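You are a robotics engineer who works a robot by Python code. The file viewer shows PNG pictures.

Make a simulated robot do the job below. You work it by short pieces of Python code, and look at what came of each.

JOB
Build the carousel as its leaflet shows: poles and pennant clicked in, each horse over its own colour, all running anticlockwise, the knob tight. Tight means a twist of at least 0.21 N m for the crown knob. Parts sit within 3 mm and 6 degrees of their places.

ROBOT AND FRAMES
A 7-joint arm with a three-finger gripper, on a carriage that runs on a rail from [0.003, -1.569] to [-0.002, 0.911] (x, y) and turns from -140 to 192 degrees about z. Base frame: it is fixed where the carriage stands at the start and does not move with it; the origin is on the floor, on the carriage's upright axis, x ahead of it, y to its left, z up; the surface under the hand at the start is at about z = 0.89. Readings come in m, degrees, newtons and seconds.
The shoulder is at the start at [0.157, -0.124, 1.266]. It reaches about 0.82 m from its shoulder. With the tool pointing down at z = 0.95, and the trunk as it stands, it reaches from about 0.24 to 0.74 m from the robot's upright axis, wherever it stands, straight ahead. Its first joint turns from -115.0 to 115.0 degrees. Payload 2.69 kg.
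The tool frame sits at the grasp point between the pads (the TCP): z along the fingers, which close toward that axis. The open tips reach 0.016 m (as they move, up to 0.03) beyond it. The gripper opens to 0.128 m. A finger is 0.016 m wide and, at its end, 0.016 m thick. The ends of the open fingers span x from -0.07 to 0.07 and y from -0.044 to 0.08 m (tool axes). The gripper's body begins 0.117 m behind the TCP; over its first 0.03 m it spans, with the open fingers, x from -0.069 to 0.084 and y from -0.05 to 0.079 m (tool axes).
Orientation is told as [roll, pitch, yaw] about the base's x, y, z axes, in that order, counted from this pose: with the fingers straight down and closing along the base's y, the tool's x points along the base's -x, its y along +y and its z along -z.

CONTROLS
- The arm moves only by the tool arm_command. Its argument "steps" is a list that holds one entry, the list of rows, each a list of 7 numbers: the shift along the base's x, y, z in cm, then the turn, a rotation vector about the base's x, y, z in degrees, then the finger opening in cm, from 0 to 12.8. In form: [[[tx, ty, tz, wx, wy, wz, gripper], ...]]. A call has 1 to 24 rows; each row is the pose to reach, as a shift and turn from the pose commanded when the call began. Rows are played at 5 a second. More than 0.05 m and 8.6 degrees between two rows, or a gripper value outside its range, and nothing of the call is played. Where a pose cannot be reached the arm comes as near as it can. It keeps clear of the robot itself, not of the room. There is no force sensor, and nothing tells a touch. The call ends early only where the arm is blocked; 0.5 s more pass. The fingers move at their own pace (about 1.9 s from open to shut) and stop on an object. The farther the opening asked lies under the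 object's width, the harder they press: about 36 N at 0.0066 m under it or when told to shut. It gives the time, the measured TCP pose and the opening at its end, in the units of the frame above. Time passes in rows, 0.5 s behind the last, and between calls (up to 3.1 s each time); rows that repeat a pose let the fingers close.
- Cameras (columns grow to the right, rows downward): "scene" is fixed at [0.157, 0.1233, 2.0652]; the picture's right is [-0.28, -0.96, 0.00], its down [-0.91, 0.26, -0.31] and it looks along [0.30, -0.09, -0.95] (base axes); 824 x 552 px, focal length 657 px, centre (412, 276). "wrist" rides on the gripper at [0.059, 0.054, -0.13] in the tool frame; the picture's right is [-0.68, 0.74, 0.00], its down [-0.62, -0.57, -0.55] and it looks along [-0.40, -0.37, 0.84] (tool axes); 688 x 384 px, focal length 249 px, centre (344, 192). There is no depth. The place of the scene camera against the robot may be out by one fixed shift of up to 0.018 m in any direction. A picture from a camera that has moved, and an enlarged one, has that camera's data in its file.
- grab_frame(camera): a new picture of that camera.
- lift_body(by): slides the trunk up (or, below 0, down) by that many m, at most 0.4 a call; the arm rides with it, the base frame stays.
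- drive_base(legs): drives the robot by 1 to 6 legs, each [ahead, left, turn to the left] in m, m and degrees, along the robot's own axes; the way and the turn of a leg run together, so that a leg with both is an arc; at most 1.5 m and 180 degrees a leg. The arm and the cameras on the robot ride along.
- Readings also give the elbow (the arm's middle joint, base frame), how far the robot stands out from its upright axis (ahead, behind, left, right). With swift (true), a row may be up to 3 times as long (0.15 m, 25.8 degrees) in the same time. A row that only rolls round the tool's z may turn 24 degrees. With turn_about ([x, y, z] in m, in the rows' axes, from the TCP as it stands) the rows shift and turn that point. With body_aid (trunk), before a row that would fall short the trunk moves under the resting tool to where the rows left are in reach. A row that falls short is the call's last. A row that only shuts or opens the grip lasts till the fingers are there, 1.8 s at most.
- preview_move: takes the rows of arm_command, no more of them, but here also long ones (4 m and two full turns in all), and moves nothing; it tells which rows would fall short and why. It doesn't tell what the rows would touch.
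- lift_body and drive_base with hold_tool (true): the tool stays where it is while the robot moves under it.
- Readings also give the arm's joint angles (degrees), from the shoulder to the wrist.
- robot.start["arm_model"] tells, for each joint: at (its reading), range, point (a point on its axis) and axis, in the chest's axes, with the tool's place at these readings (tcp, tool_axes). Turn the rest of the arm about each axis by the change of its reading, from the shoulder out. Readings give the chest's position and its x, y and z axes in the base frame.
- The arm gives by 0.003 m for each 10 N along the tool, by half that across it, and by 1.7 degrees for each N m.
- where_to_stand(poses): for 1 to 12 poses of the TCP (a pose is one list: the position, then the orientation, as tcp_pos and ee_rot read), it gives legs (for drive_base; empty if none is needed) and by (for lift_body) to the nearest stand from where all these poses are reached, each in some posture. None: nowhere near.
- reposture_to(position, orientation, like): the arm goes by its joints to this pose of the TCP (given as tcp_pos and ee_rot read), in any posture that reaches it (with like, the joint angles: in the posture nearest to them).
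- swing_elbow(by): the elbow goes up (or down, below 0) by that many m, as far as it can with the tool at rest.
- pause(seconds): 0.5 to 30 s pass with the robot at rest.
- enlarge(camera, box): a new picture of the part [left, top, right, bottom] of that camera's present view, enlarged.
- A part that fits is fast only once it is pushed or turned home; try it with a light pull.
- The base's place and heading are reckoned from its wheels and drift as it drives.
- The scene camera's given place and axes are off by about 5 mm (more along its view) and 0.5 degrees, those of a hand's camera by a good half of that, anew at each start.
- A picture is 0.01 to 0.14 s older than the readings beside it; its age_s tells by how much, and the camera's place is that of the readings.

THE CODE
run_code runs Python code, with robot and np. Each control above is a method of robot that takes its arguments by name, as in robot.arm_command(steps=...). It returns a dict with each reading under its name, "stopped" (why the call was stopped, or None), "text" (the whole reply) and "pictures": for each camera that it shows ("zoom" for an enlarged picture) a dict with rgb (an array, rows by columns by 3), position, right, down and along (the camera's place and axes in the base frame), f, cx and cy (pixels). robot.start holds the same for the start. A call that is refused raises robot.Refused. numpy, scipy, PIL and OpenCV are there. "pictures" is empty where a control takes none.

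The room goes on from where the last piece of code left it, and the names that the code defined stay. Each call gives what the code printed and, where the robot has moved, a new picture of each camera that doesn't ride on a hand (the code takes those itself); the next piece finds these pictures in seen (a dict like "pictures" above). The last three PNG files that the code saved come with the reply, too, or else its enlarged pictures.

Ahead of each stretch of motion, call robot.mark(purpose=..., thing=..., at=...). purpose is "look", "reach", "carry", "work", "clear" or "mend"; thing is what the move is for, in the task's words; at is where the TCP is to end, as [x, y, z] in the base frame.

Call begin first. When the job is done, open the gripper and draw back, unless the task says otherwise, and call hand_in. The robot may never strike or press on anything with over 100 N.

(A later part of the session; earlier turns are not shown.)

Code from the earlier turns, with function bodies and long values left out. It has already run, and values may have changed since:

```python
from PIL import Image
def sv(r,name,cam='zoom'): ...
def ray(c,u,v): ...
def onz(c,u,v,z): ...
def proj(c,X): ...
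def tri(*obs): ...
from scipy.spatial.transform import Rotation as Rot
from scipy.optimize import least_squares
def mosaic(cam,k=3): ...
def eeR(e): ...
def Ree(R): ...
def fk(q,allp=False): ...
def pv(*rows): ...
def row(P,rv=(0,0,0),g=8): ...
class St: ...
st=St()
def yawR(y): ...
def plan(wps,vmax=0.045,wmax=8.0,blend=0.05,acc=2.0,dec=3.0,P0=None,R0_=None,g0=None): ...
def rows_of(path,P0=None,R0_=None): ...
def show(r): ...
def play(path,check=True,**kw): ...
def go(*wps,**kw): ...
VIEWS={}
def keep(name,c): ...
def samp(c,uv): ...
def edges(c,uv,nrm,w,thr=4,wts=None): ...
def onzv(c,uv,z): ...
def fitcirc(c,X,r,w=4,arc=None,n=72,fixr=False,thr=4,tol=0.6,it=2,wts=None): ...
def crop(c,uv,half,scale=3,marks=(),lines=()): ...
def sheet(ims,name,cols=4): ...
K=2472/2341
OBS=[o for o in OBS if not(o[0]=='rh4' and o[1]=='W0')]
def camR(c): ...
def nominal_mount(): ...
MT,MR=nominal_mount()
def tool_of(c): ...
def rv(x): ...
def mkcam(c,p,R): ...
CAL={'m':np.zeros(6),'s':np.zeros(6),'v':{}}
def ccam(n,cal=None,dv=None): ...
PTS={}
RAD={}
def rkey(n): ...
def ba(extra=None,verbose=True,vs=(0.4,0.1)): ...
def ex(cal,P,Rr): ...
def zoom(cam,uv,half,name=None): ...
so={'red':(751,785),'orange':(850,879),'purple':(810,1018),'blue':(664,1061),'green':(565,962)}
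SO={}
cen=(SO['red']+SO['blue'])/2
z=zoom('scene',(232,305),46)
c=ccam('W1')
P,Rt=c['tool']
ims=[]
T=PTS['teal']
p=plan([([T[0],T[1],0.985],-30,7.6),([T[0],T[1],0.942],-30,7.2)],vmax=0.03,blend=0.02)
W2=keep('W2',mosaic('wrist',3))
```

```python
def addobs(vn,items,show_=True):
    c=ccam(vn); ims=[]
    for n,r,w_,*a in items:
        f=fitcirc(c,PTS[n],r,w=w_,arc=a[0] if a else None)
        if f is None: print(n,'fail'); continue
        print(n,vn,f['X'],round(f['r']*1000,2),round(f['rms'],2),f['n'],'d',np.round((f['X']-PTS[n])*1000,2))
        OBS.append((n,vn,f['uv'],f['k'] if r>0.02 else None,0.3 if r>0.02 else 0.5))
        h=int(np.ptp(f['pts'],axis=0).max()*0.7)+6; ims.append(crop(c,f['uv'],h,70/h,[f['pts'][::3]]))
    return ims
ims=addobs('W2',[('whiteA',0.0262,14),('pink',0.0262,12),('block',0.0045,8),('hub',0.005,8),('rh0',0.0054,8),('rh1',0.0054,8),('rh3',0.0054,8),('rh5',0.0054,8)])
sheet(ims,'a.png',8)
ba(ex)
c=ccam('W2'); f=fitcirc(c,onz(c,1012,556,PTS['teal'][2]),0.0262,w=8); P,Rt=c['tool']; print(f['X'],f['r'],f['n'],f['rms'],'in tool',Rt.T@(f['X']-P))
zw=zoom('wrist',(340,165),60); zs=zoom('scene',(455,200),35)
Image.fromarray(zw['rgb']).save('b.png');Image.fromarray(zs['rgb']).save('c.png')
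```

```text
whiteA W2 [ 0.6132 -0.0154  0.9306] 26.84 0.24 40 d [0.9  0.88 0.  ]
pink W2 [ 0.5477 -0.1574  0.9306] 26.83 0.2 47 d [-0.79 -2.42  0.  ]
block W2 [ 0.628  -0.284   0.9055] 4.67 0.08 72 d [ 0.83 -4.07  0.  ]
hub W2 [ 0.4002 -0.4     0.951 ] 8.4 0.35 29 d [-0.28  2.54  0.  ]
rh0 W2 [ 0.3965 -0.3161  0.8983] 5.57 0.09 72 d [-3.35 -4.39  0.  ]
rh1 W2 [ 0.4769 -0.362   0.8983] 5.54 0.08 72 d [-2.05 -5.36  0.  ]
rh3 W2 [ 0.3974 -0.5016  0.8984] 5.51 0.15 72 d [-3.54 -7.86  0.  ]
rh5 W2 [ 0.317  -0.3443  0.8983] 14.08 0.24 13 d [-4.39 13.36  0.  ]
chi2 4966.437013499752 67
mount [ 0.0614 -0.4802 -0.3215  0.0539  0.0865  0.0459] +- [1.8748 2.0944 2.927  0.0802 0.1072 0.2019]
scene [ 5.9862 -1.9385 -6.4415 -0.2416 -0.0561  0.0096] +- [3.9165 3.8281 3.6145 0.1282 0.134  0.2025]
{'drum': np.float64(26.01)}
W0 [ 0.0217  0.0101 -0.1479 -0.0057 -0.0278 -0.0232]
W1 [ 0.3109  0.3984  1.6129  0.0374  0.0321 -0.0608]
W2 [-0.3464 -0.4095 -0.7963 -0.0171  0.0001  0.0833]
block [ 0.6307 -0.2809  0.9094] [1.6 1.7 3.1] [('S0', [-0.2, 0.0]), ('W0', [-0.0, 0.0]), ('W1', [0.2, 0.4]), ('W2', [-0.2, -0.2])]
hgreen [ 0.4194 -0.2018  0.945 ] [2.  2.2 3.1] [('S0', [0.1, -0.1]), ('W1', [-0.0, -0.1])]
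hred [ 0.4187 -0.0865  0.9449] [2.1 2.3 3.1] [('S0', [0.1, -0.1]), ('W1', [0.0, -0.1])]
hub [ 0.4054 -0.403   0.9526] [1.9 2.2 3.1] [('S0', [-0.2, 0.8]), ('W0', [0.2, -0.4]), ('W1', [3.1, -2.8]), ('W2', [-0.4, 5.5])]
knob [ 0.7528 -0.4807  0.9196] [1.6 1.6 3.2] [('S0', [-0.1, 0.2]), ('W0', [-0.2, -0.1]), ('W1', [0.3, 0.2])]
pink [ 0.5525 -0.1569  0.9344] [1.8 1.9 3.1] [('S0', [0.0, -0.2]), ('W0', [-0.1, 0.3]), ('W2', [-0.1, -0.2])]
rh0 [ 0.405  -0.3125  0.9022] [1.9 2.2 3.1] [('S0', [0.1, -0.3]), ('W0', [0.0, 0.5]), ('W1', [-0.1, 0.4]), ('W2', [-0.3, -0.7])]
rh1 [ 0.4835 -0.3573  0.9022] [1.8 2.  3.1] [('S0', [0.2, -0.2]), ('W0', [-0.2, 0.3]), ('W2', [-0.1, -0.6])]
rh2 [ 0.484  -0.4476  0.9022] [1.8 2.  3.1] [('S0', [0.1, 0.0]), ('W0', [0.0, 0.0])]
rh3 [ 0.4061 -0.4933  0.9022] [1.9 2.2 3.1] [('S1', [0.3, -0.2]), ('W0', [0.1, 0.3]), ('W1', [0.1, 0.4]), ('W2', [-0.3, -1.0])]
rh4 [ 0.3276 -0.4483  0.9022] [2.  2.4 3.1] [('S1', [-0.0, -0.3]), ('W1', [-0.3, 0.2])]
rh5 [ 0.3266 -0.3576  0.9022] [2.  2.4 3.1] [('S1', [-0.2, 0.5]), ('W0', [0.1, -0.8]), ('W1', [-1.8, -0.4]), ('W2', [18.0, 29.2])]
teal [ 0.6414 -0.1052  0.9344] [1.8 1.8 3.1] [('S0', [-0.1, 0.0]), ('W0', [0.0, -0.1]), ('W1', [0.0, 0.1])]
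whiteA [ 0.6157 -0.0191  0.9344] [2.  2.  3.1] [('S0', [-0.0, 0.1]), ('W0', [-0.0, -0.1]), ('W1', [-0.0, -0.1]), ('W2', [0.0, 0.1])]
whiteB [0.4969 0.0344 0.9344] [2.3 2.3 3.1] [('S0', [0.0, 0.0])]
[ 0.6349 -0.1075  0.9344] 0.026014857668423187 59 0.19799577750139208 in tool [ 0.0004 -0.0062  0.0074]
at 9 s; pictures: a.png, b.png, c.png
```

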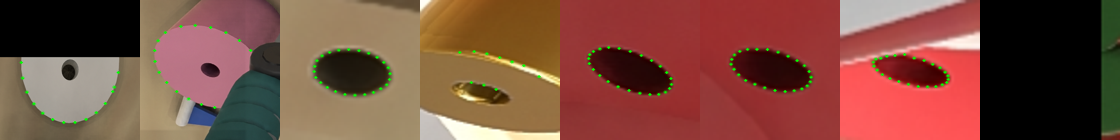

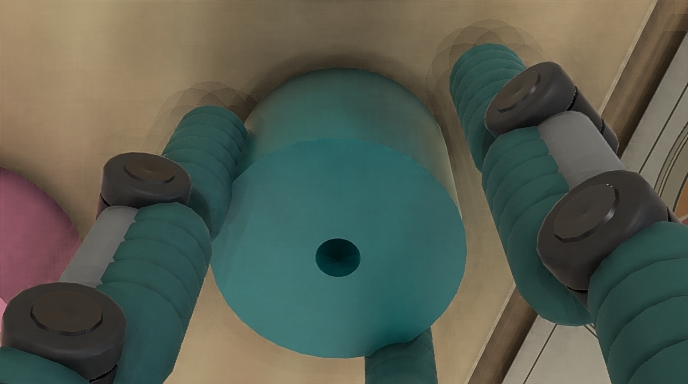

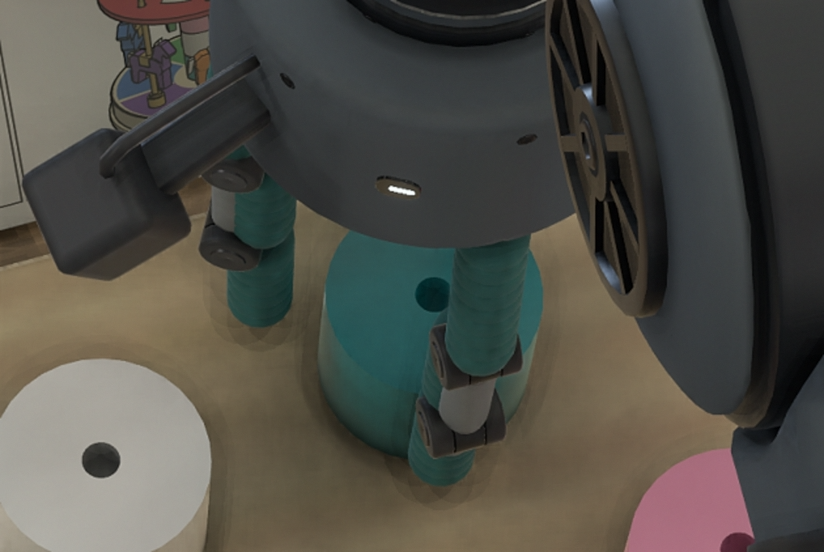

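```python
OBS=[o for o in OBS if not(o[0] in('hub','rh5') and o[1]=='W2')]
ba(ex,vs=(0.8,0.15))
keep('Wz2',zw); keep('Sz2',zs); CAL['v']['Wz2']=CAL['v']['W2']
cw=ccam('Wz2'); cs=ccam('Sz2'); P,Rt=cw['tool']
f=fitcirc(cw,onz(cw,338,257,PTS['teal'][2]),0.026,w=8); print('drum',f['X'],f['r'],Rt.T@(f['X']-P))
f2=fitcirc(cs,onz(cs,432,294,PTS['teal'][2]),0.026,w=8); print('drum scene',f2['X'],f2['r'])
for n,a,b in [('+y',(486,78),(260,297)),('-30',(213,134),(441,458)),('hole',(338,257),(432,294))]:
    X,e=tri((cw,*a),(cs,*b)); t=Rt.T@(X-P); print(n,X,e,'tool',t*1000,np.hypot(*t[:2])*1000,np.degrees(np.arctan2(t[1],t[0])))
g=robot.grab_frame(camera='wrist'); print(g['text'], g['pictures']['wrist']['age_s'])
```

```text
chi2 11.767938887265743 63
mount [ 1.1298 -0.3008 -0.2587  0.003   0.1048  0.0728] +- [2.2228 2.2485 2.9233 0.0983 0.1182 0.2127]
scene [ 5.8177 -2.7835 -4.4683 -0.1458  0.015   0.0234] +- [4.1054 3.9922 4.0358 0.1247 0.1269 0.2138]
{'drum': np.float64(26.07)}
W0 [ 0.0174 -0.1004 -0.2867  0.015  -0.0472  0.0014]
W1 [ 0.3589  0.4543  1.6934  0.0239  0.0629 -0.0496]
W2 [-0.4051 -0.3314 -1.022  -0.002   0.0032  0.0334]
block [ 0.6297 -0.2803  0.9087] [2.  2.  3.3] [('S0', [-0.0, 0.1]), ('W0', [-0.1, -0.1]), ('W1', [-0.0, 0.0]), ('W2', [0.1, 0.0])]
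hgreen [ 0.4182 -0.2011  0.9446] [2.4 2.4 3.2] [('S0', [0.0, -0.0]), ('W1', [-0.0, -0.0])]
hred [ 0.4175 -0.0856  0.9446] [2.5 2.5 3.2] [('S0', [-0.0, 0.0]), ('W1', [-0.0, 0.0])]
hub [ 0.4043 -0.4022  0.9538] [2.4 2.4 3.2] [('S0', [0.2, 0.0]), ('W0', [-0.2, -0.2]), ('W1', [0.1, 0.1])]
knob [ 0.7518 -0.48    0.9191] [2.1 2.  3.3] [('S0', [0.0, 0.1]), ('W0', [-0.0, -0.1]), ('W1', [0.1, 0.1])]
pink [ 0.5515 -0.1561  0.9338] [2.2 2.2 3.2] [('S0', [0.0, 0.0]), ('W0', [-0.0, 0.1]), ('W2', [-0.0, -0.0])]
rh0 [ 0.4037 -0.3118  0.9015] [2.4 2.4 3.3] [('S0', [-0.1, 0.0]), ('W0', [0.0, 0.1]), ('W1', [0.0, -0.1]), ('W2', [-0.1, 0.1])]
rh1 [ 0.4823 -0.3566  0.9015] [2.2 2.2 3.3] [('S0', [0.0, 0.0]), ('W0', [-0.1, -0.1]), ('W2', [0.1, -0.1])]
rh2 [ 0.4829 -0.447   0.9015] [2.3 2.3 3.3] [('S0', [0.0, 0.0]), ('W0', [0.1, -0.0])]
rh3 [ 0.4048 -0.4927  0.9015] [2.4 2.5 3.3] [('S1', [0.0, 0.0]), ('W0', [0.1, 0.1]), ('W1', [0.1, -0.1]), ('W2', [-0.0, -0.0])]
rh4 [ 0.3262 -0.4478  0.9015] [2.6 2.6 3.3] [('S1', [-0.0, -0.1]), ('W1', [-0.1, -0.0])]
rh5 [ 0.3257 -0.3574  0.9015] [2.5 2.6 3.3] [('S1', [-0.0, -0.1]), ('W0', [0.1, 0.1]), ('W1', [-0.2, 0.0])]
teal [ 0.6406 -0.1045  0.9338] [2.1 2.1 3.2] [('S0', [0.0, -0.0]), ('W0', [0.0, 0.0]), ('W1', [-0.0, -0.0])]
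whiteA [ 0.6149 -0.0182  0.9338] [2.3 2.3 3.2] [('S0', [-0.1, 0.0]), ('W0', [-0.0, -0.0]), ('W1', [0.0, 0.0]), ('W2', [-0.0, 0.0])]
whiteB [0.496  0.0353 0.9338] [2.6 2.5 3.2] [('S0', [-0.0, -0.0])]
drum [ 0.634  -0.1067  0.9338] 0.026052803737965785 [ 0.0014 -0.006   0.0078]
drum scene [ 0.6341 -0.1067  0.9338] 0.026026606040538768
+y [ 0.6549 -0.0701  0.9099] [array([0.5, 1.9]), array([-1. ,  1.3])] tool [ 1.7224 36.166  31.7263] 36.206980659203744 87.27330732148224
-30 [ 0.603  -0.1003  0.9077] [array([0.5, 1.9]), array([-1.1,  1.4])] tool [ 31.4456 -16.0066  33.9267] 35.28506992407745 -26.977176889247666
hole [ 0.6339 -0.1059  0.9348] [array([0.2, 0.3]), array([-0.1,  0.3])] tool [ 1.9099 -5.4025  6.7834] 5.730206089991342 -70.53018995473303
taken 0.129
at 9 s; pictures: none, as the robot has not moved
```

```python
r=robot.pause(seconds=0.5); st.last=r; show(r)
zw2=zoom('wrist',(340,165),60); zs2=zoom('scene',(455,200),35)
Image.fromarray(zw2['rgb']).save('b.png');Image.fromarray(zs2['rgb']).save('c.png')
```

```text
t 9.8 tcp [0.6395, -0.1026, 0.9415] [0.0, 0.1, -30.2] w 0.0529 err mm [ 1.4  0.5 -0.5] deg [ 0.05  0.09 -0.2 ] q [32.2, -29.8, 63.4, 77.7, -11.8, 45.2, 16.0] chest [-0.0012, 0.0001, 1.2851]
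at 10 s; pictures: scene, b.png, c.png
```

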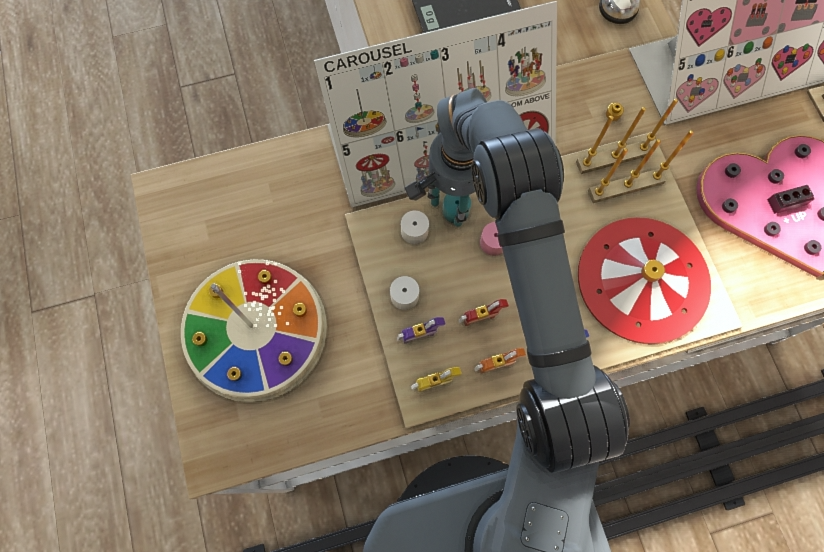

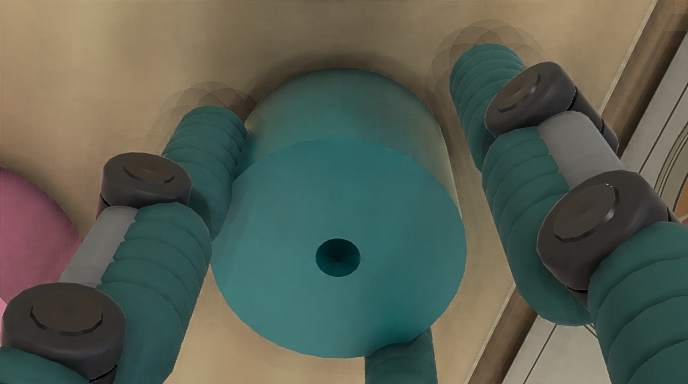

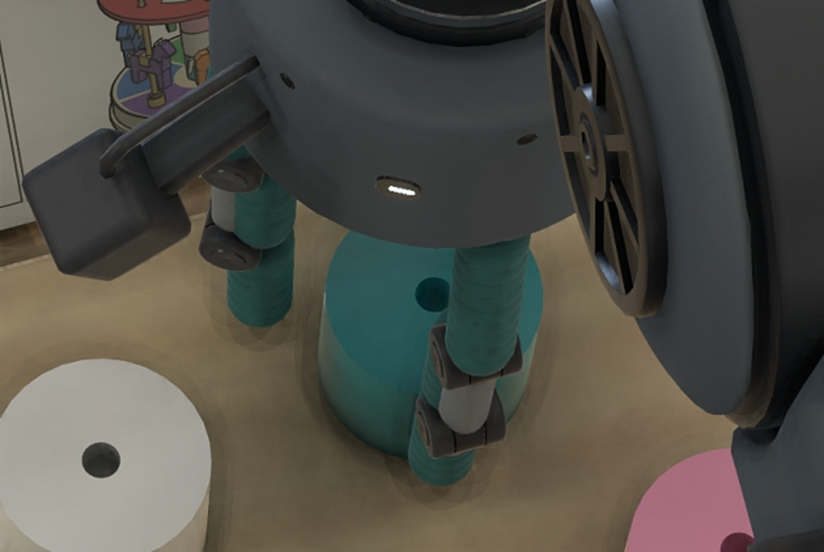

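```python
za=zoom('wrist',(352,212),22); zb=zoom('wrist',(300,160),32); zc=zoom('wrist',(385,150),36)
def br(z,g=0.7): return (255*(z['rgb']/255.)**g).astype(np.uint8)
sheet([br(za),br(zb),br(zc)],'a.png',2)
c=cw; ls=[]; th=np.linspace(0,2*np.pi,40)
for a in (90,210,330):
    e=np.array([np.cos(np.radians(a)),np.sin(np.radians(a)),0])
    for zz in (0.008,0.03):
        ls.append(proj(c,P+(e*0.0345+np.stack([0.008*np.cos(th),0.008*np.sin(th),0*th+zz],1))@Rt.T))
for zz in (0.008,0.03): ls.append(proj(c,P+(np.stack([0.026*np.cos(th),0.026*np.sin(th),0*th+zz],1))@Rt.T))
Image.fromarray(crop(c,(344,200),250,2,lines=ls)).save('b.png')
```

```text
at 10 s; pictures: a.png, b.png
```

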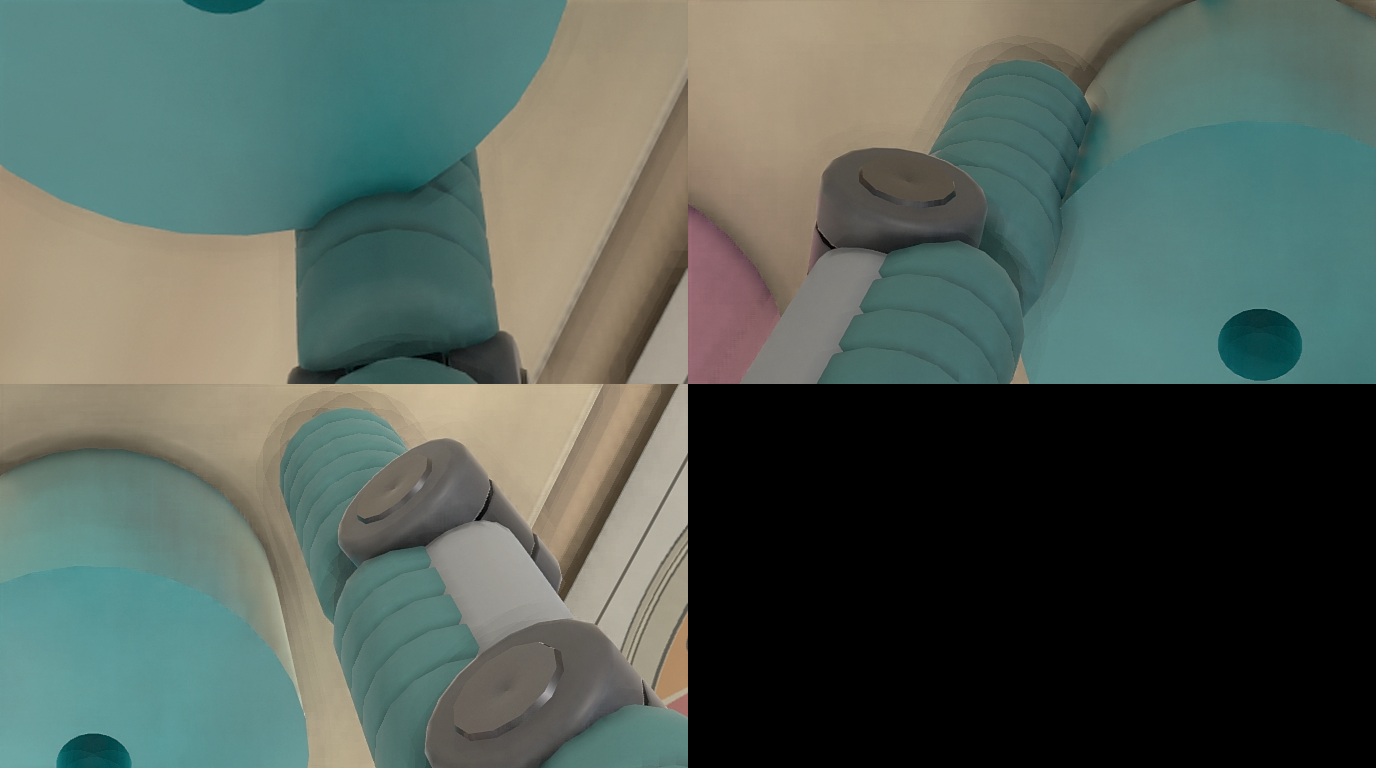

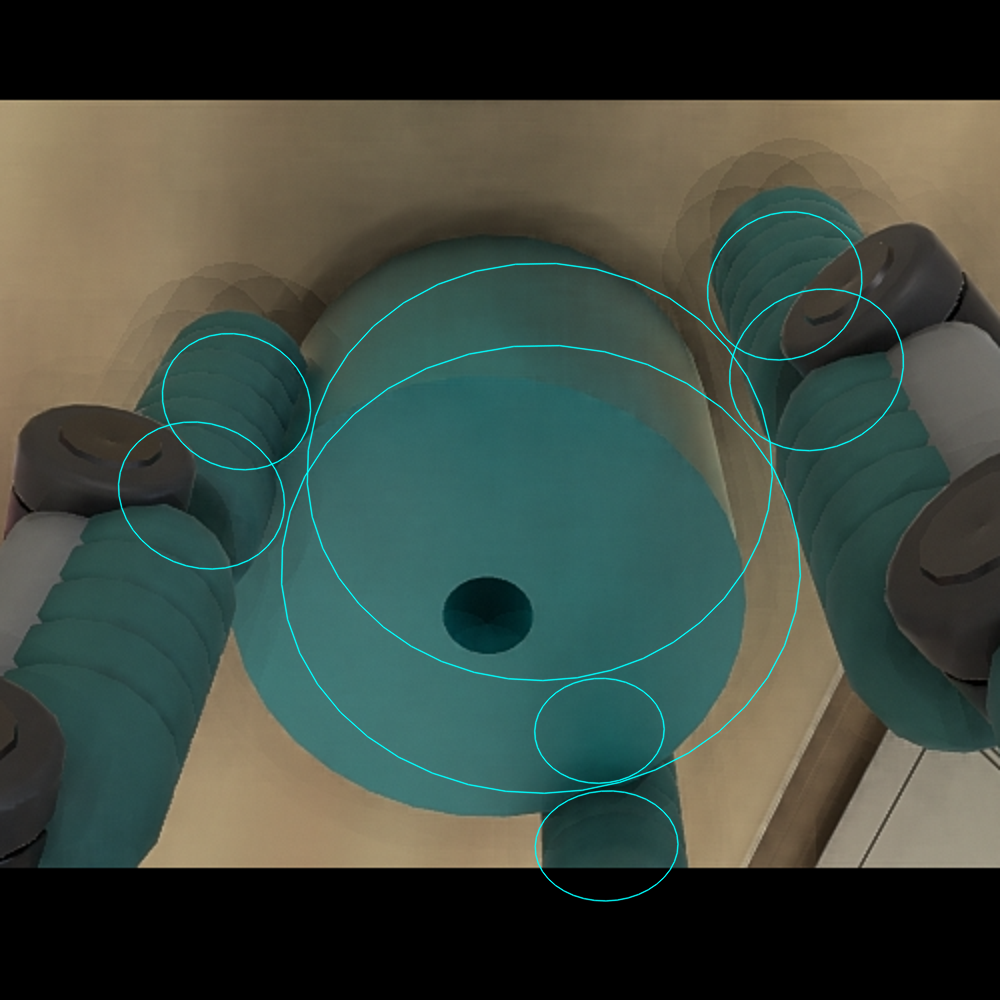

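```python
robot.mark(purpose='carry',thing='teal drum',at=[0.509,0.319,1.045])
r=go(([0.63,-0.098,1.02],None,None),vmax=0.03)
W3=keep('W3',mosaic('wrist',3)); c=ccam('W3'); P,Rt=c['tool']
def held_drum(vn,t0=(0.001,-0.006,0.008),r=0.02605):
    c=ccam(vn); P,Rt=c['tool']; X=P+Rt@np.array(t0)
    f=fitcirc(c,X,r,w=14 if c['f']<1000 else 25,it=3); h=r/f['k']; X=onz(c,*f['uv'],c['position'][2]-h)
    t=Rt.T@(X-P); print('held drum top in tool mm',np.round(t*1000,2),'n',f['n'],'rms',round(f['rms'],2)); return t,X,f
t,X,f=held_drum('W3')
Image.fromarray(crop(c,f['uv'],250,2,[f['pts']])).save('a.png')
```

```text
t 11.5 tcp [0.631, -0.0968, 1.021] [0.0, -0.1, -29.9] w 0.0529 err mm [1.  1.2 1. ] deg [-0.05 -0.09  0.1 ] q [32.2, -30.5, 51.1, 83.0, -14.2, 53.6, 14.2] chest [-0.0012, -0.0, 1.2851] 
held drum top in tool mm [ 1.38 -5.97  7.8 ] n 59 rms 0.23
at 12 s; pictures: scene, a.png
```

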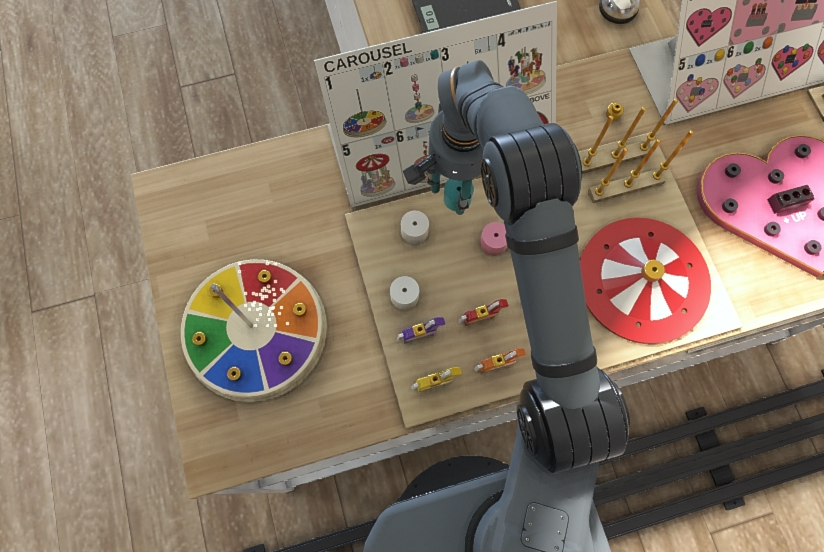

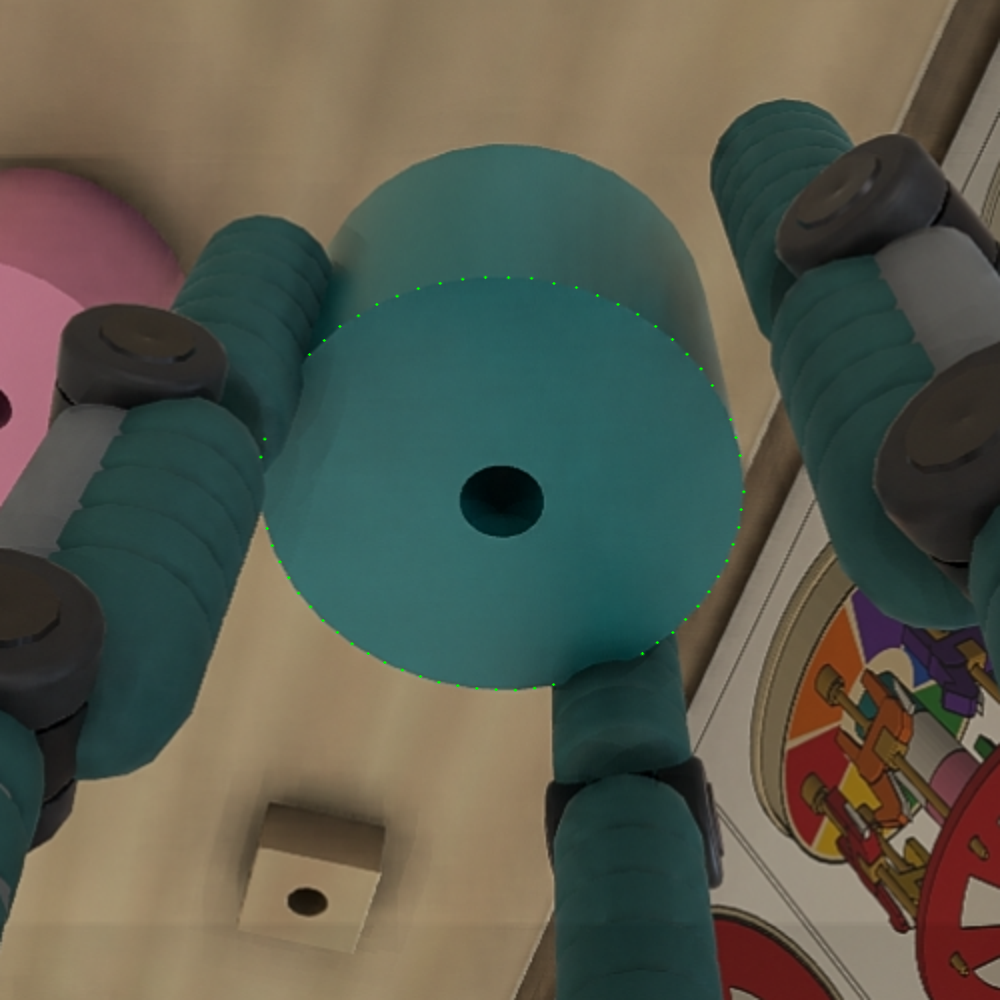

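```python
def fit_drum(vn,t0,H=None,r=0.02605):
    """top circle + visible bottom arc of the held drum"""
    t,X,f=held_drum(vn,t0); c=ccam(vn); P,Rt=c['tool']
    az=np.degrees(np.arctan2(*(c['position']-X)[[1,0]]))
    g=fitcirc(c,X-[0,0,H or 0.04],r,w=6,arc=(az-50,az+45),fixr=True)
    return t,X,f,g
t,X,f,g=fit_drum('W3',t); print(X,g['X'],g['n'],g['rms'])
o=yawR(-30)@t
r=go(([0.575,0.09,1.25],None,None),([0.509-o[0],0.319-o[1],1.28],None,None),blend=0.2)
W4=keep('W4',mosaic('wrist',3)); Image.fromarray(W4['rgb']).save('w.png')
```

```text
held drum top in tool mm [ 1.38 -5.97  7.8 ] n 59 rms 0.23
[ 0.6261 -0.1017  1.0127] [ 0.6261 -0.1017  0.9727] 72 0.16573423725493452
t 15.0 tcp [0.512, 0.3243, 1.2814] [0.0, -0.1, -30.2] w 0.0529 err mm [-1.2  0.8  1.4] deg [-0.05 -0.09 -0.2 ] q [-15.3, -28.0, 32.4, 53.2, -38.6, 115.9, 34.7] chest [-0.0012, -0.0, 1.2851]
at 15 s; pictures: scene
```

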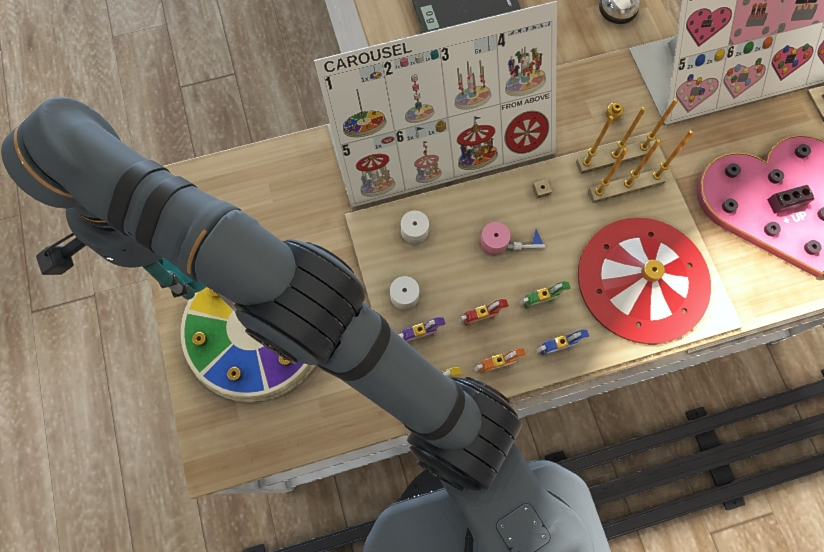

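View /workdir/runs/start0/w.png

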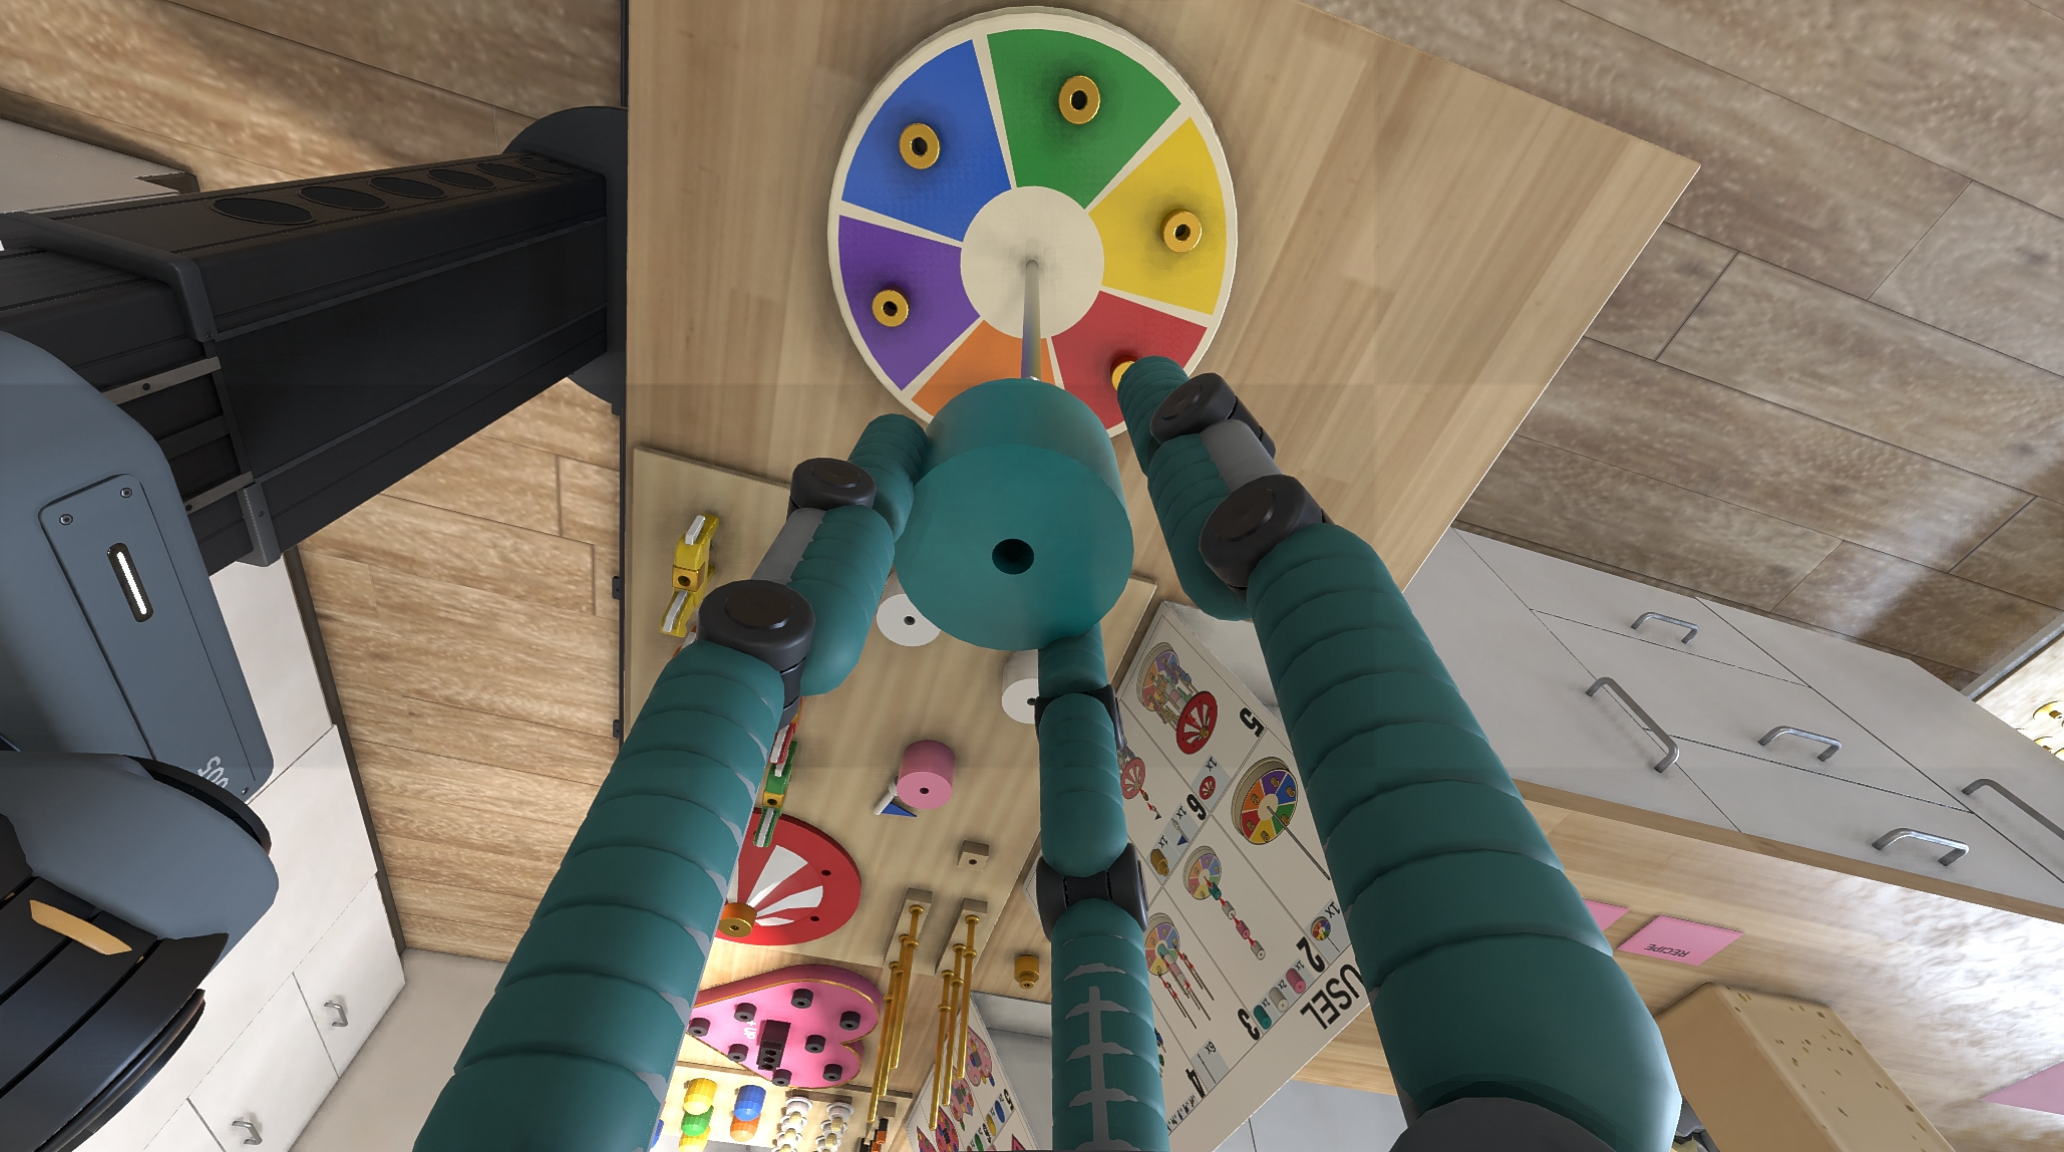

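```python
FE={'whiteA':0.02605,'whiteB':0.02605,'pink':0.02605,'block':0.0045,'hub':0.0048,'knob':0.0041,'hgreen':0.0046,'hred':0.0046}
for i in range(6): FE['rh%d'%i]=0.0054
COL=['red','yellow','green','blue','purple','orange']
c=ccam('S1'); ims=[]
for n,uv in so.items():
    f=fitcirc(c,onz(c,uv[0]*K,uv[1]*K,0.935),0.0043,w=3); PTS['s'+n]=f['X']; FE['s'+n]=0.0043; OBS.append(('s'+n,'S1',f['uv'],None,0.3))
cen=(PTS['sred']+PTS['sblue'])/2; PTS['syellow']=2*cen-PTS['spurple']; FE['syellow']=0.0043
f=fitcirc(c,onz(c,714*K,926*K,0.919),0.043,w=6,n=180); print('disc',f['X'],f['r'],f['n'],f['rms']); PTS['disc']=f['X']; FE['disc']=f['r']; OBS.append(('disc','S1',f['uv'],f['k'],0.3)); RAD['disc']=f['r']
def pnp(vn,meas,sig=(2.0,0.3)):
    sg=np.array(VIEWS[vn].get('sig',[sig[0]]*3+[sig[1]]*3))
    def f(d):
        c=ccam(vn,dv=d); res=[]
        for n,m in meas.items():
            res+=list((proj(c,PTS[n])-m['uv'])/0.3)
            if FE[n]>0.02:
                h=c['position'][2]-PTS[n][2]; res.append((RAD[rkey(n)]-m['k']*h)*c['f']/h/0.2)
        return np.r_[res,d/sg]
    o=least_squares(f,CAL['v'].get(vn,np.zeros(6)),loss='cauchy',f_scale=3.0); CAL['v'][vn]=o.x
    return o
def measure(vn,names,wmm,minn=30):
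    c=ccam(vn); out={}; H,W=c['rgb'].shape[:2]
    for n in names:
        X=PTS[n]; dep=(X-c['position'])@c['along']
        if dep<0.03: continue
        uv=proj(c,X); sc=c['f']/dep; rp=FE[n]*sc
        if not(-0.3*rp<uv[0]<W+0.3*rp and -0.3*rp<uv[1]<H+0.3*rp) or rp<3.5: continue
        best=None
        starts=[np.zeros(3)]
        if wmm>1.5 and FE[n]<0.02: starts+=[np.array([a,b,0])*wmm/1500 for a,b in((1,0),(-1,0),(0,1),(0,-1))]
        for s_ in starts:
            f=fitcirc(c,X+s_,FE[n],w=max(2,min(wmm/1000*sc,0.6*rp)))
            if f and f['n']>=minn and abs(f['r']/FE[n]-1)<(0.04 if FE[n]>0.02 else 0.12) and (best is None or f['n']>best['n']): best=f
            if best and best['n']>65: break
        if best: out[n]=best
    return out
def locate(vn,names=None,add=True,wmm=4,pic=None,minn=40):
    names=names or list(FE); m=measure(vn,names,wmm,minn); pnp(vn,m); m=measure(vn,names,1.0,minn); o=pnp(vn,m); c=ccam(vn)
    e={n:np.round(proj(c,PTS[n])-f['uv'],1).tolist() for n,f in m.items()}
    sd=np.sqrt(np.diag(np.linalg.inv(o.jac.T@o.jac)))
    P,Rt=c['tool']; cm=VIEWS[vn]['cmd']
    print(vn,'dv',np.round(CAL['v'][vn],2),'sd',np.round(sd,2),'true-cmd',np.round((P-cm[0])*1000,2),np.round(Rot.from_matrix(Rt@cm[1].T).as_rotvec(degrees=True),2)); print('  ',e)
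    if add:
        OBS[:]=[o_ for o_ in OBS if o_[1]!=vn]
        for n,f in m.items():
            if np.abs(e[n]).max()<(add if add is not True else 3): OBS.append((n,vn,f['uv'],f['k'] if FE[n]>0.02 else None,0.3 if (FE[n]>0.02 or n[0]=='s') else 0.5))
    if pic:
        ims=[]
        for n,f in m.items():
            h=int(np.ptp(f['pts'],axis=0).max()*0.7)+6; ims.append(crop(c,f['uv'],h,70/h,[f['pts'][::3]]))
        sheet(ims,pic,8)
    return m
m=locate('W3',pic='a.png'); m=locate('W4',pic='b.png',add=8)
def ex(cal,P,Rr):
    z=np.array([P[n][2] for n in('teal','whiteA','whiteB','pink')]); r=list((z-z.mean())/1e-4)
    z=np.array([P['rh%d'%i][2] for i in range(6)]); r+=list((z-z.mean())/1e-4)
    r+=list((P['hub'][:2]-np.mean([P['rh%d'%i][:2] for i in range(6)],0))/2e-4)
    ss=[n for n in COL if 's'+n in P]
    if ss:
        z=np.array([P['s'+n][2] for n in ss]); r+=list((z-z.mean())/1e-4)
        v=np.array([(complex(*(P['s'+n]-P['disc'])[:2]))*np.exp(-1j*np.pi/3*COL.index(n)) for n in ss]); d=(v-v.mean())/1e-4; r+=list(d.real)+list(d.imag)
    return r
ba(ex,vs=(0.8,0.15))
```

```text
disc [0.5119 0.3153 0.919 ] 0.044530761322671815 148 0.18043306660527667
W3 dv [-0.78  0.46 -0.18  0.02 -0.04  0.08] sd [0.07 0.05 0.1  0.02 0.02 0.01] true-cmd [-0.52  1.22  0.35] [ 0.06 -0.01 -0.06]
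   {'whiteA': [0.0, -0.0], 'pink': [-0.2, -0.0], 'block': [0.0, 0.0], 'hub': [0.3, 0.1], 'knob': [0.0, 0.1], 'hgreen': [0.0, -0.0], 'hred': [0.0, 0.1], 'rh0': [0.0, -0.1], 'rh1': [0.1, -0.1], 'rh3': [0.0, -0.0], 'rh4': [-0.1, -0.0], 'rh5': [-0.2, 0.0]}
W4 dv [-2.9   4.57  1.24 -0.08  0.04 -0.02] sd [0.61 0.2  0.36 0.03 0.1  0.01] true-cmd [-3.4   2.71  1.63] [-0.02  0.08 -0.13]
   {'whiteA': [-0.2, 0.1], 'whiteB': [-0.3, 0.2], 'pink': [-0.0, 0.0], 'block': [-0.1, 0.1], 'hgreen': [0.1, 0.2], 'rh1': [0.1, -0.1], 'rh2': [0.2, -0.2], 'spurple': [0.1, -0.2], 'sblue': [-0.1, 0.1], 'sgreen': [0.0, 0.1], 'syellow': [-0.3, -0.1], 'disc': [0.7, -0.5]}
chi2 23.854157796691986 120
mount [-1.1848 -1.0572 -0.5708  0.0142  0.1288  0.1977] +- [1.9563 2.0522 2.9479 0.0807 0.0953 0.1391]
scene [11.8213 -4.1405 -9.7602 -0.1808  0.0508 -0.1453] +- [2.9846 3.2935 3.3818 0.0961 0.1095 0.1283]
{'drum': np.float64(25.91), 'disc': np.float64(44.14)}
W0 [ 0.2005  0.2229 -1.4846  0.0345 -0.0611 -0.0231]
W1 [ 0.6831 -0.104   1.9477  0.0282  0.0566 -0.0732]
W2 [-0.0831 -0.8752 -0.2602  0.004   0.0156  0.0135]
W3 [-0.3688 -0.1035  0.1344  0.0294 -0.0419  0.0543]
W4 [-0.4485  0.8817  0.015  -0.0384  0.0741 -0.0196]
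block [ 0.6308 -0.2812  0.9107] [1.9 1.9 3.1] [('S0', [-0.1, 0.1]), ('W0', [-0.1, -0.1]), ('W1', [0.0, -0.0]), ('W2', [0.1, 0.0]), ('W3', [0.0, -0.0]), ('W4', [-0.1, 0.2])]
disc [0.5148 0.3106 0.9231] [2.4 2.3 3.1] [('S1', [-0.0, 0.0]), ('W4', [0.1, -0.1])]
hgreen [ 0.4209 -0.2018  0.9466] [2.  2.1 3.1] [('S0', [0.0, -0.0]), ('W1', [-0.0, -0.0]), ('W3', [0.0, -0.0]), ('W4', [-0.0, 0.1])]
hred [ 0.4206 -0.0871  0.9466] [2.1 2.1 3.1] [('S0', [0.0, -0.0]), ('W1', [-0.0, -0.0]), ('W3', [0.0, 0.0])]
hub [ 0.4065 -0.4016  0.9557] [2.  2.2 3.1] [('S0', [0.3, 0.1]), ('W0', [-0.1, -0.3]), ('W1', [0.0, 0.1]), ('W3', [0.2, 0.1])]
knob [ 0.7517 -0.48    0.9209] [1.9 1.9 3.1] [('S0', [-0.0, 0.0]), ('W0', [-0.1, -0.1]), ('W1', [0.1, 0.0]), ('W3', [-0.0, 0.1])]
pink [ 0.5534 -0.1575  0.9358] [2. 2. 3.] [('S0', [-0.0, 0.0]), ('W0', [0.0, 0.1]), ('W2', [0.0, -0.0]), ('W3', [-0.1, -0.0]), ('W4', [0.1, -0.0])]
rh0 [ 0.4062 -0.3118  0.9037] [2.1 2.1 3.1] [('S0', [-0.0, 0.0]), ('W0', [0.0, 0.1]), ('W1', [0.0, -0.0]), ('W2', [-0.1, 0.0]), ('W3', [0.0, -0.0])]
rh1 [ 0.4841 -0.3565  0.9037] [2.  2.  3.1] [('S0', [0.0, 0.0]), ('W0', [-0.0, -0.1]), ('W2', [0.1, -0.0]), ('W3', [0.1, -0.0]), ('W4', [-0.0, 0.0])]
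rh2 [ 0.4845 -0.4464  0.9037] [2.  2.1 3.1] [('S0', [0.0, 0.0]), ('W0', [0.1, -0.0]), ('W4', [-0.0, 0.0])]
rh3 [ 0.4068 -0.4916  0.9037] [2.1 2.2 3.1] [('S1', [0.0, 0.0]), ('W0', [0.1, 0.1]), ('W1', [0.1, -0.0]), ('W2', [-0.1, -0.0]), ('W3', [0.0, -0.0])]
rh4 [ 0.3288 -0.4468  0.9037] [2.1 2.3 3.1] [('S1', [-0.0, -0.1]), ('W1', [-0.0, -0.0]), ('W3', [-0.0, -0.0])]
rh5 [ 0.3285 -0.357   0.9037] [2.1 2.3 3.1] [('S1', [0.0, -0.0]), ('W0', [0.2, 0.1]), ('W1', [-0.1, 0.0]), ('W3', [-0.1, -0.0])]
sblue [0.4363 0.3541 0.9381] [2.5 2.4 3.1] [('S1', [-0.0, -0.1]), ('W4', [-0.1, 0.0])]
sgreen [0.5133 0.4003 0.9381] [2.5 2.3 3.1] [('S1', [-0.0, 0.0]), ('W4', [0.0, 0.1])]
spurple [0.4378 0.2644 0.9381] [2.4 2.3 3.1] [('S1', [0.1, -0.0]), ('W4', [-0.0, -0.1])]
teal [ 0.6421 -0.1064  0.9357] [1.9 1.9 3. ] [('S0', [-0.0, -0.1]), ('W0', [0.0, -0.0]), ('W1', [-0.0, 0.0])]
whiteA [ 0.6168 -0.0206  0.9358] [2. 2. 3.] [('S0', [-0.2, 0.1]), ('W0', [-0.1, -0.0]), ('W1', [0.0, 0.0]), ('W2', [-0.0, 0.0]), ('W3', [0.0, 0.0]), ('W4', [0.0, -0.0])]
whiteB [0.4989 0.0328 0.9358] [2.1 2.1 3. ] [('S0', [0.0, -0.0]), ('W4', [-0.0, -0.1])]
at 15 s; pictures: a.png, b.png
```

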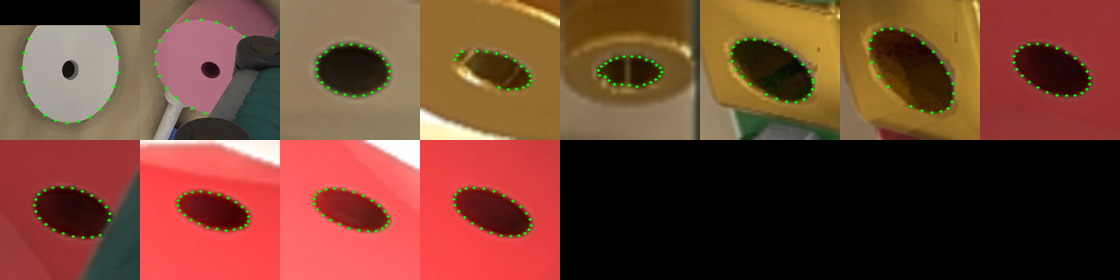

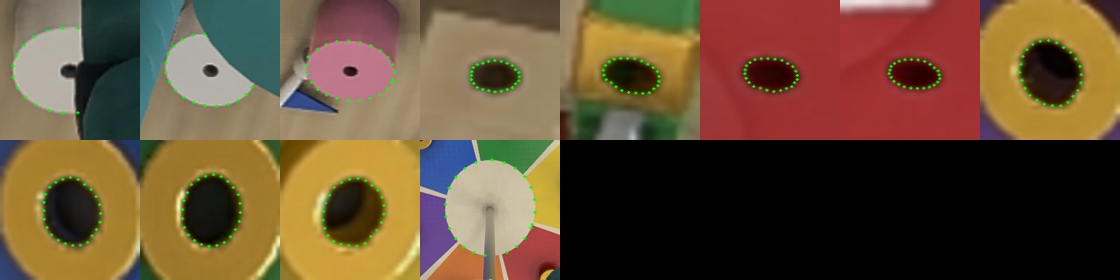

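```python
def fitrod(c,A,B,r,w=4,n=30,thr=4):
    """both silhouette edges of a rod from A to B -> centre points and half widths (m)"""
    A=np.array(A);B=np.array(B); t=np.linspace(0,1,n); X=A+np.outer(t,B-A); ax=(B-A)/np.linalg.norm(B-A)
    side=np.cross(X-c['position'],ax); side/=np.linalg.norm(side,axis=1)[:,None]
    ua=proj(c,X); tg=ua[-1]-ua[0]; tg/=np.linalg.norm(tg); nr=np.tile([tg[1],-tg[0]],(n,1)).astype(float)
    sc=((proj(c,X+1e-4*side)-ua)*nr).sum(1)/1e-4; nr*=np.sign(sc)[:,None]; sc=abs(sc); out=[]
    for sgn in(1,-1):
        uv=proj(c,X+sgn*r*side); p,ok=edges(c,uv,sgn*nr,w,thr); out.append((((p-uv)*nr).sum(1)/sc+sgn*r,ok,p))
    ok=out[0][1]&out[1][1]
    return dict(t=t[ok],X=X[ok],side=side[ok],off=((out[0][0]+out[1][0])/2)[ok],r=((out[0][0]-out[1][0])/2)[ok],pts=np.r_[out[0][2][ok],out[1][2][ok]])
D=PTS['disc']; c=ccam('S1')
for z in(1.15,1.155,1.16): print(z,onz(c,607*K,814*K,z),D)
f=fitcirc(c,onz(c,607*K,814*K,1.155),0.0033,w=2); print(f['X'],f['r'],f['n'])
fr=fitrod(c,D+[0,0,0.02],D+[0,0,0.22],0.0035,w=2); print(np.round(fr['off']*1000,2),np.round(fr['r']*1000,2))
i1=crop(c,f['uv'],30,7,[f['pts'][::3],fr['pts']])
c=ccam('W4'); fr=fitrod(c,D+[0,0,0.02],D+[0,0,0.2],0.0035,w=3); print(np.round(fr['off']*1000,2),np.round(fr['r']*1000,2))
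i2=crop(c,proj(c,D+[0,0,0.15]),70,3,[fr['pts'],proj(c,D+[0,0,0.232])])
t,X,f,g=fit_drum('W4',t,r=RAD['drum']) ; fh=fitcirc(c,X,0.0045,w=3); print('hole r',fh['r'],fh['X'])
sheet([i1,i2],'a.png'); print('drum top',X,'rod',D)
```

```text
1.15 [0.5175 0.3125 1.15  ] [0.5148 0.3106 0.9231]
1.155 [0.5156 0.3114 1.155 ] [0.5148 0.3106 0.9231]
1.16 [0.5137 0.3103 1.16  ] [0.5148 0.3106 0.9231]
[0.516  0.3113 1.155 ] 0.004130960262788251 46
[-0.1  -0.06 -0.06 -0.11 -0.07 -0.1  -0.13 -0.13 -0.16 -0.12 -0.16 -0.17 -0.14 -0.08 -0.16 -0.2  -0.14 -0.14 -0.19 -0.18 -0.21 -0.21 -0.24 -0.23
 -0.33 -0.25 -0.26  0.   -0.12 -0.32] [3.86 3.86 3.87 3.83 3.8  3.84 3.8  3.84 3.82 3.8  3.84 3.87 3.85 3.83 3.81 3.8  3.8  3.82 3.81 3.87 3.78 3.83 3.84 3.85 3.97 4.05 4.13 4.06 3.9
 4.  ]
[0.48 0.38 0.26 0.2  0.19 0.16 0.16 0.14 0.13 0.12 0.2  0.14 0.13 0.11 0.04 0.01 0.05 0.11 0.12 0.13 0.11 0.01 0.09 0.02 0.21 0.17 0.15 0.11 0.17
 0.14] [3.84 3.82 3.84 3.85 3.87 3.84 3.81 3.79 3.78 3.79 3.86 3.89 3.93 3.89 3.92 3.88 3.89 3.95 3.91 3.9  3.87 3.88 3.85 4.05 3.81 3.78 3.74 3.78 3.85
 3.85]
held drum top in tool mm [-0.73 -6.86  7.48] n 58 rms 0.24
hole r 0.004537943532955624 [0.5094 0.3162 1.2729]
drum top [0.5094 0.3162 1.2729] rod [0.5148 0.3106 0.9231]
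at 15 s; pictures: a.png
```

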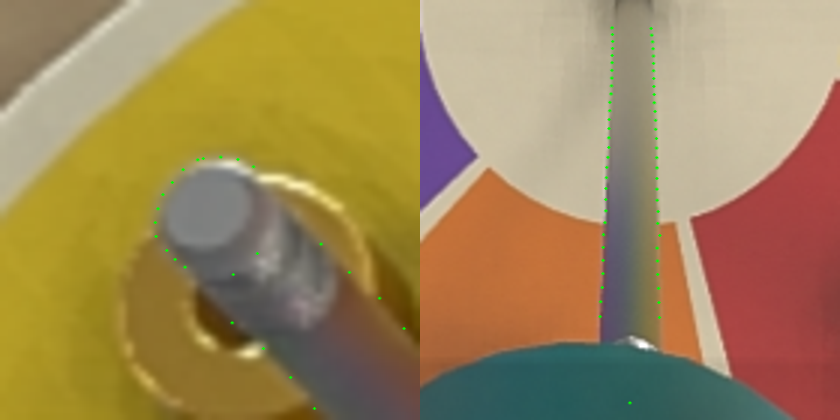

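```python
ROD=np.r_[PTS['disc'][:2],1.159]
def aim(vn,t,target):
    P,Rt=ccam(vn)['tool']; cm=VIEWS[vn]['cmd']; return cm[0]+(np.array(target)-(P+Rt@t))
def held_drum(vn,t0=(0,-0.006,0.008),r=None):
    r=r or RAD['drum']; c=ccam(vn); P,Rt=c['tool']; X=P+Rt@np.array(t0)
    f=fitcirc(c,X,r,w=14 if c['f']<1000 else 25,it=3); h=r/f['k']; X=onz(c,*f['uv'],c['position'][2]-h)
    t=Rt.T@(X-P); print('held drum top in tool mm',np.round(t*1000,2),'n',f['n'],'rms',round(f['rms'],2)); return t,X,f
t,X,f,g=fit_drum('W4',t); tb=t+[0,0,0.04]; print(X,g['X'])
Pn=aim('W4',tb,ROD+[0,0,0.008]); print(Pn)
r=go((Pn+[0,0,0.02],None,None),(Pn,None,None),vmax=0.03,blend=0.02)
W5=keep('W5',mosaic('wrist',3)); m=locate('W5',pic='a.png')
t,X,f,g=fit_drum('W5',t); print('bottom - rod',(g['X']-ROD)*1000,(X-ROD)*1000)
```

```text
held drum top in tool mm [-0.4  -6.52  6.72] n 58 rms 0.24
[0.5093 0.3167 1.2737] [0.5094 0.3165 1.2337]
[0.5187 0.3173 1.2133]
t 16.4 tcp [0.5189, 0.3177, 1.2131] [0.0, 0.0, -30.0] w 0.0529 err mm [ 0.2  0.4 -0.2] deg [0. 0. 0.] q [-4.8, -40.5, 35.1, 65.0, -28.9, 95.6, 46.4] chest [0.0004, -0.0005, 1.2865] 
W5 dv [-0.02 -0.97 -0.01  0.1   0.05  0.04] sd [0.36 0.14 0.29 0.03 0.07 0.01] true-cmd [-0.45 -0.88  0.08] [ 0.04  0.02 -0.11]
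   {'whiteA': [0.0, -0.1], 'whiteB': [-0.0, 0.0], 'pink': [0.1, -0.0], 'block': [-0.1, 0.0], 'knob': [0.1, 0.1], 'rh1': [-0.1, -0.0], 'rh2': [-0.0, -0.0], 'spurple': [-0.1, 0.0], 'sblue': [-0.1, 0.1], 'sgreen': [0.1, 0.0], 'disc': [0.2, -0.0]}
held drum top in tool mm [-0.42 -6.51  6.74] n 57 rms 0.24
bottom - rod [ 0.7577 -0.1036  7.6476] [ 0.6241  0.0672 47.6476]
at 16 s; pictures: scene, a.png
```

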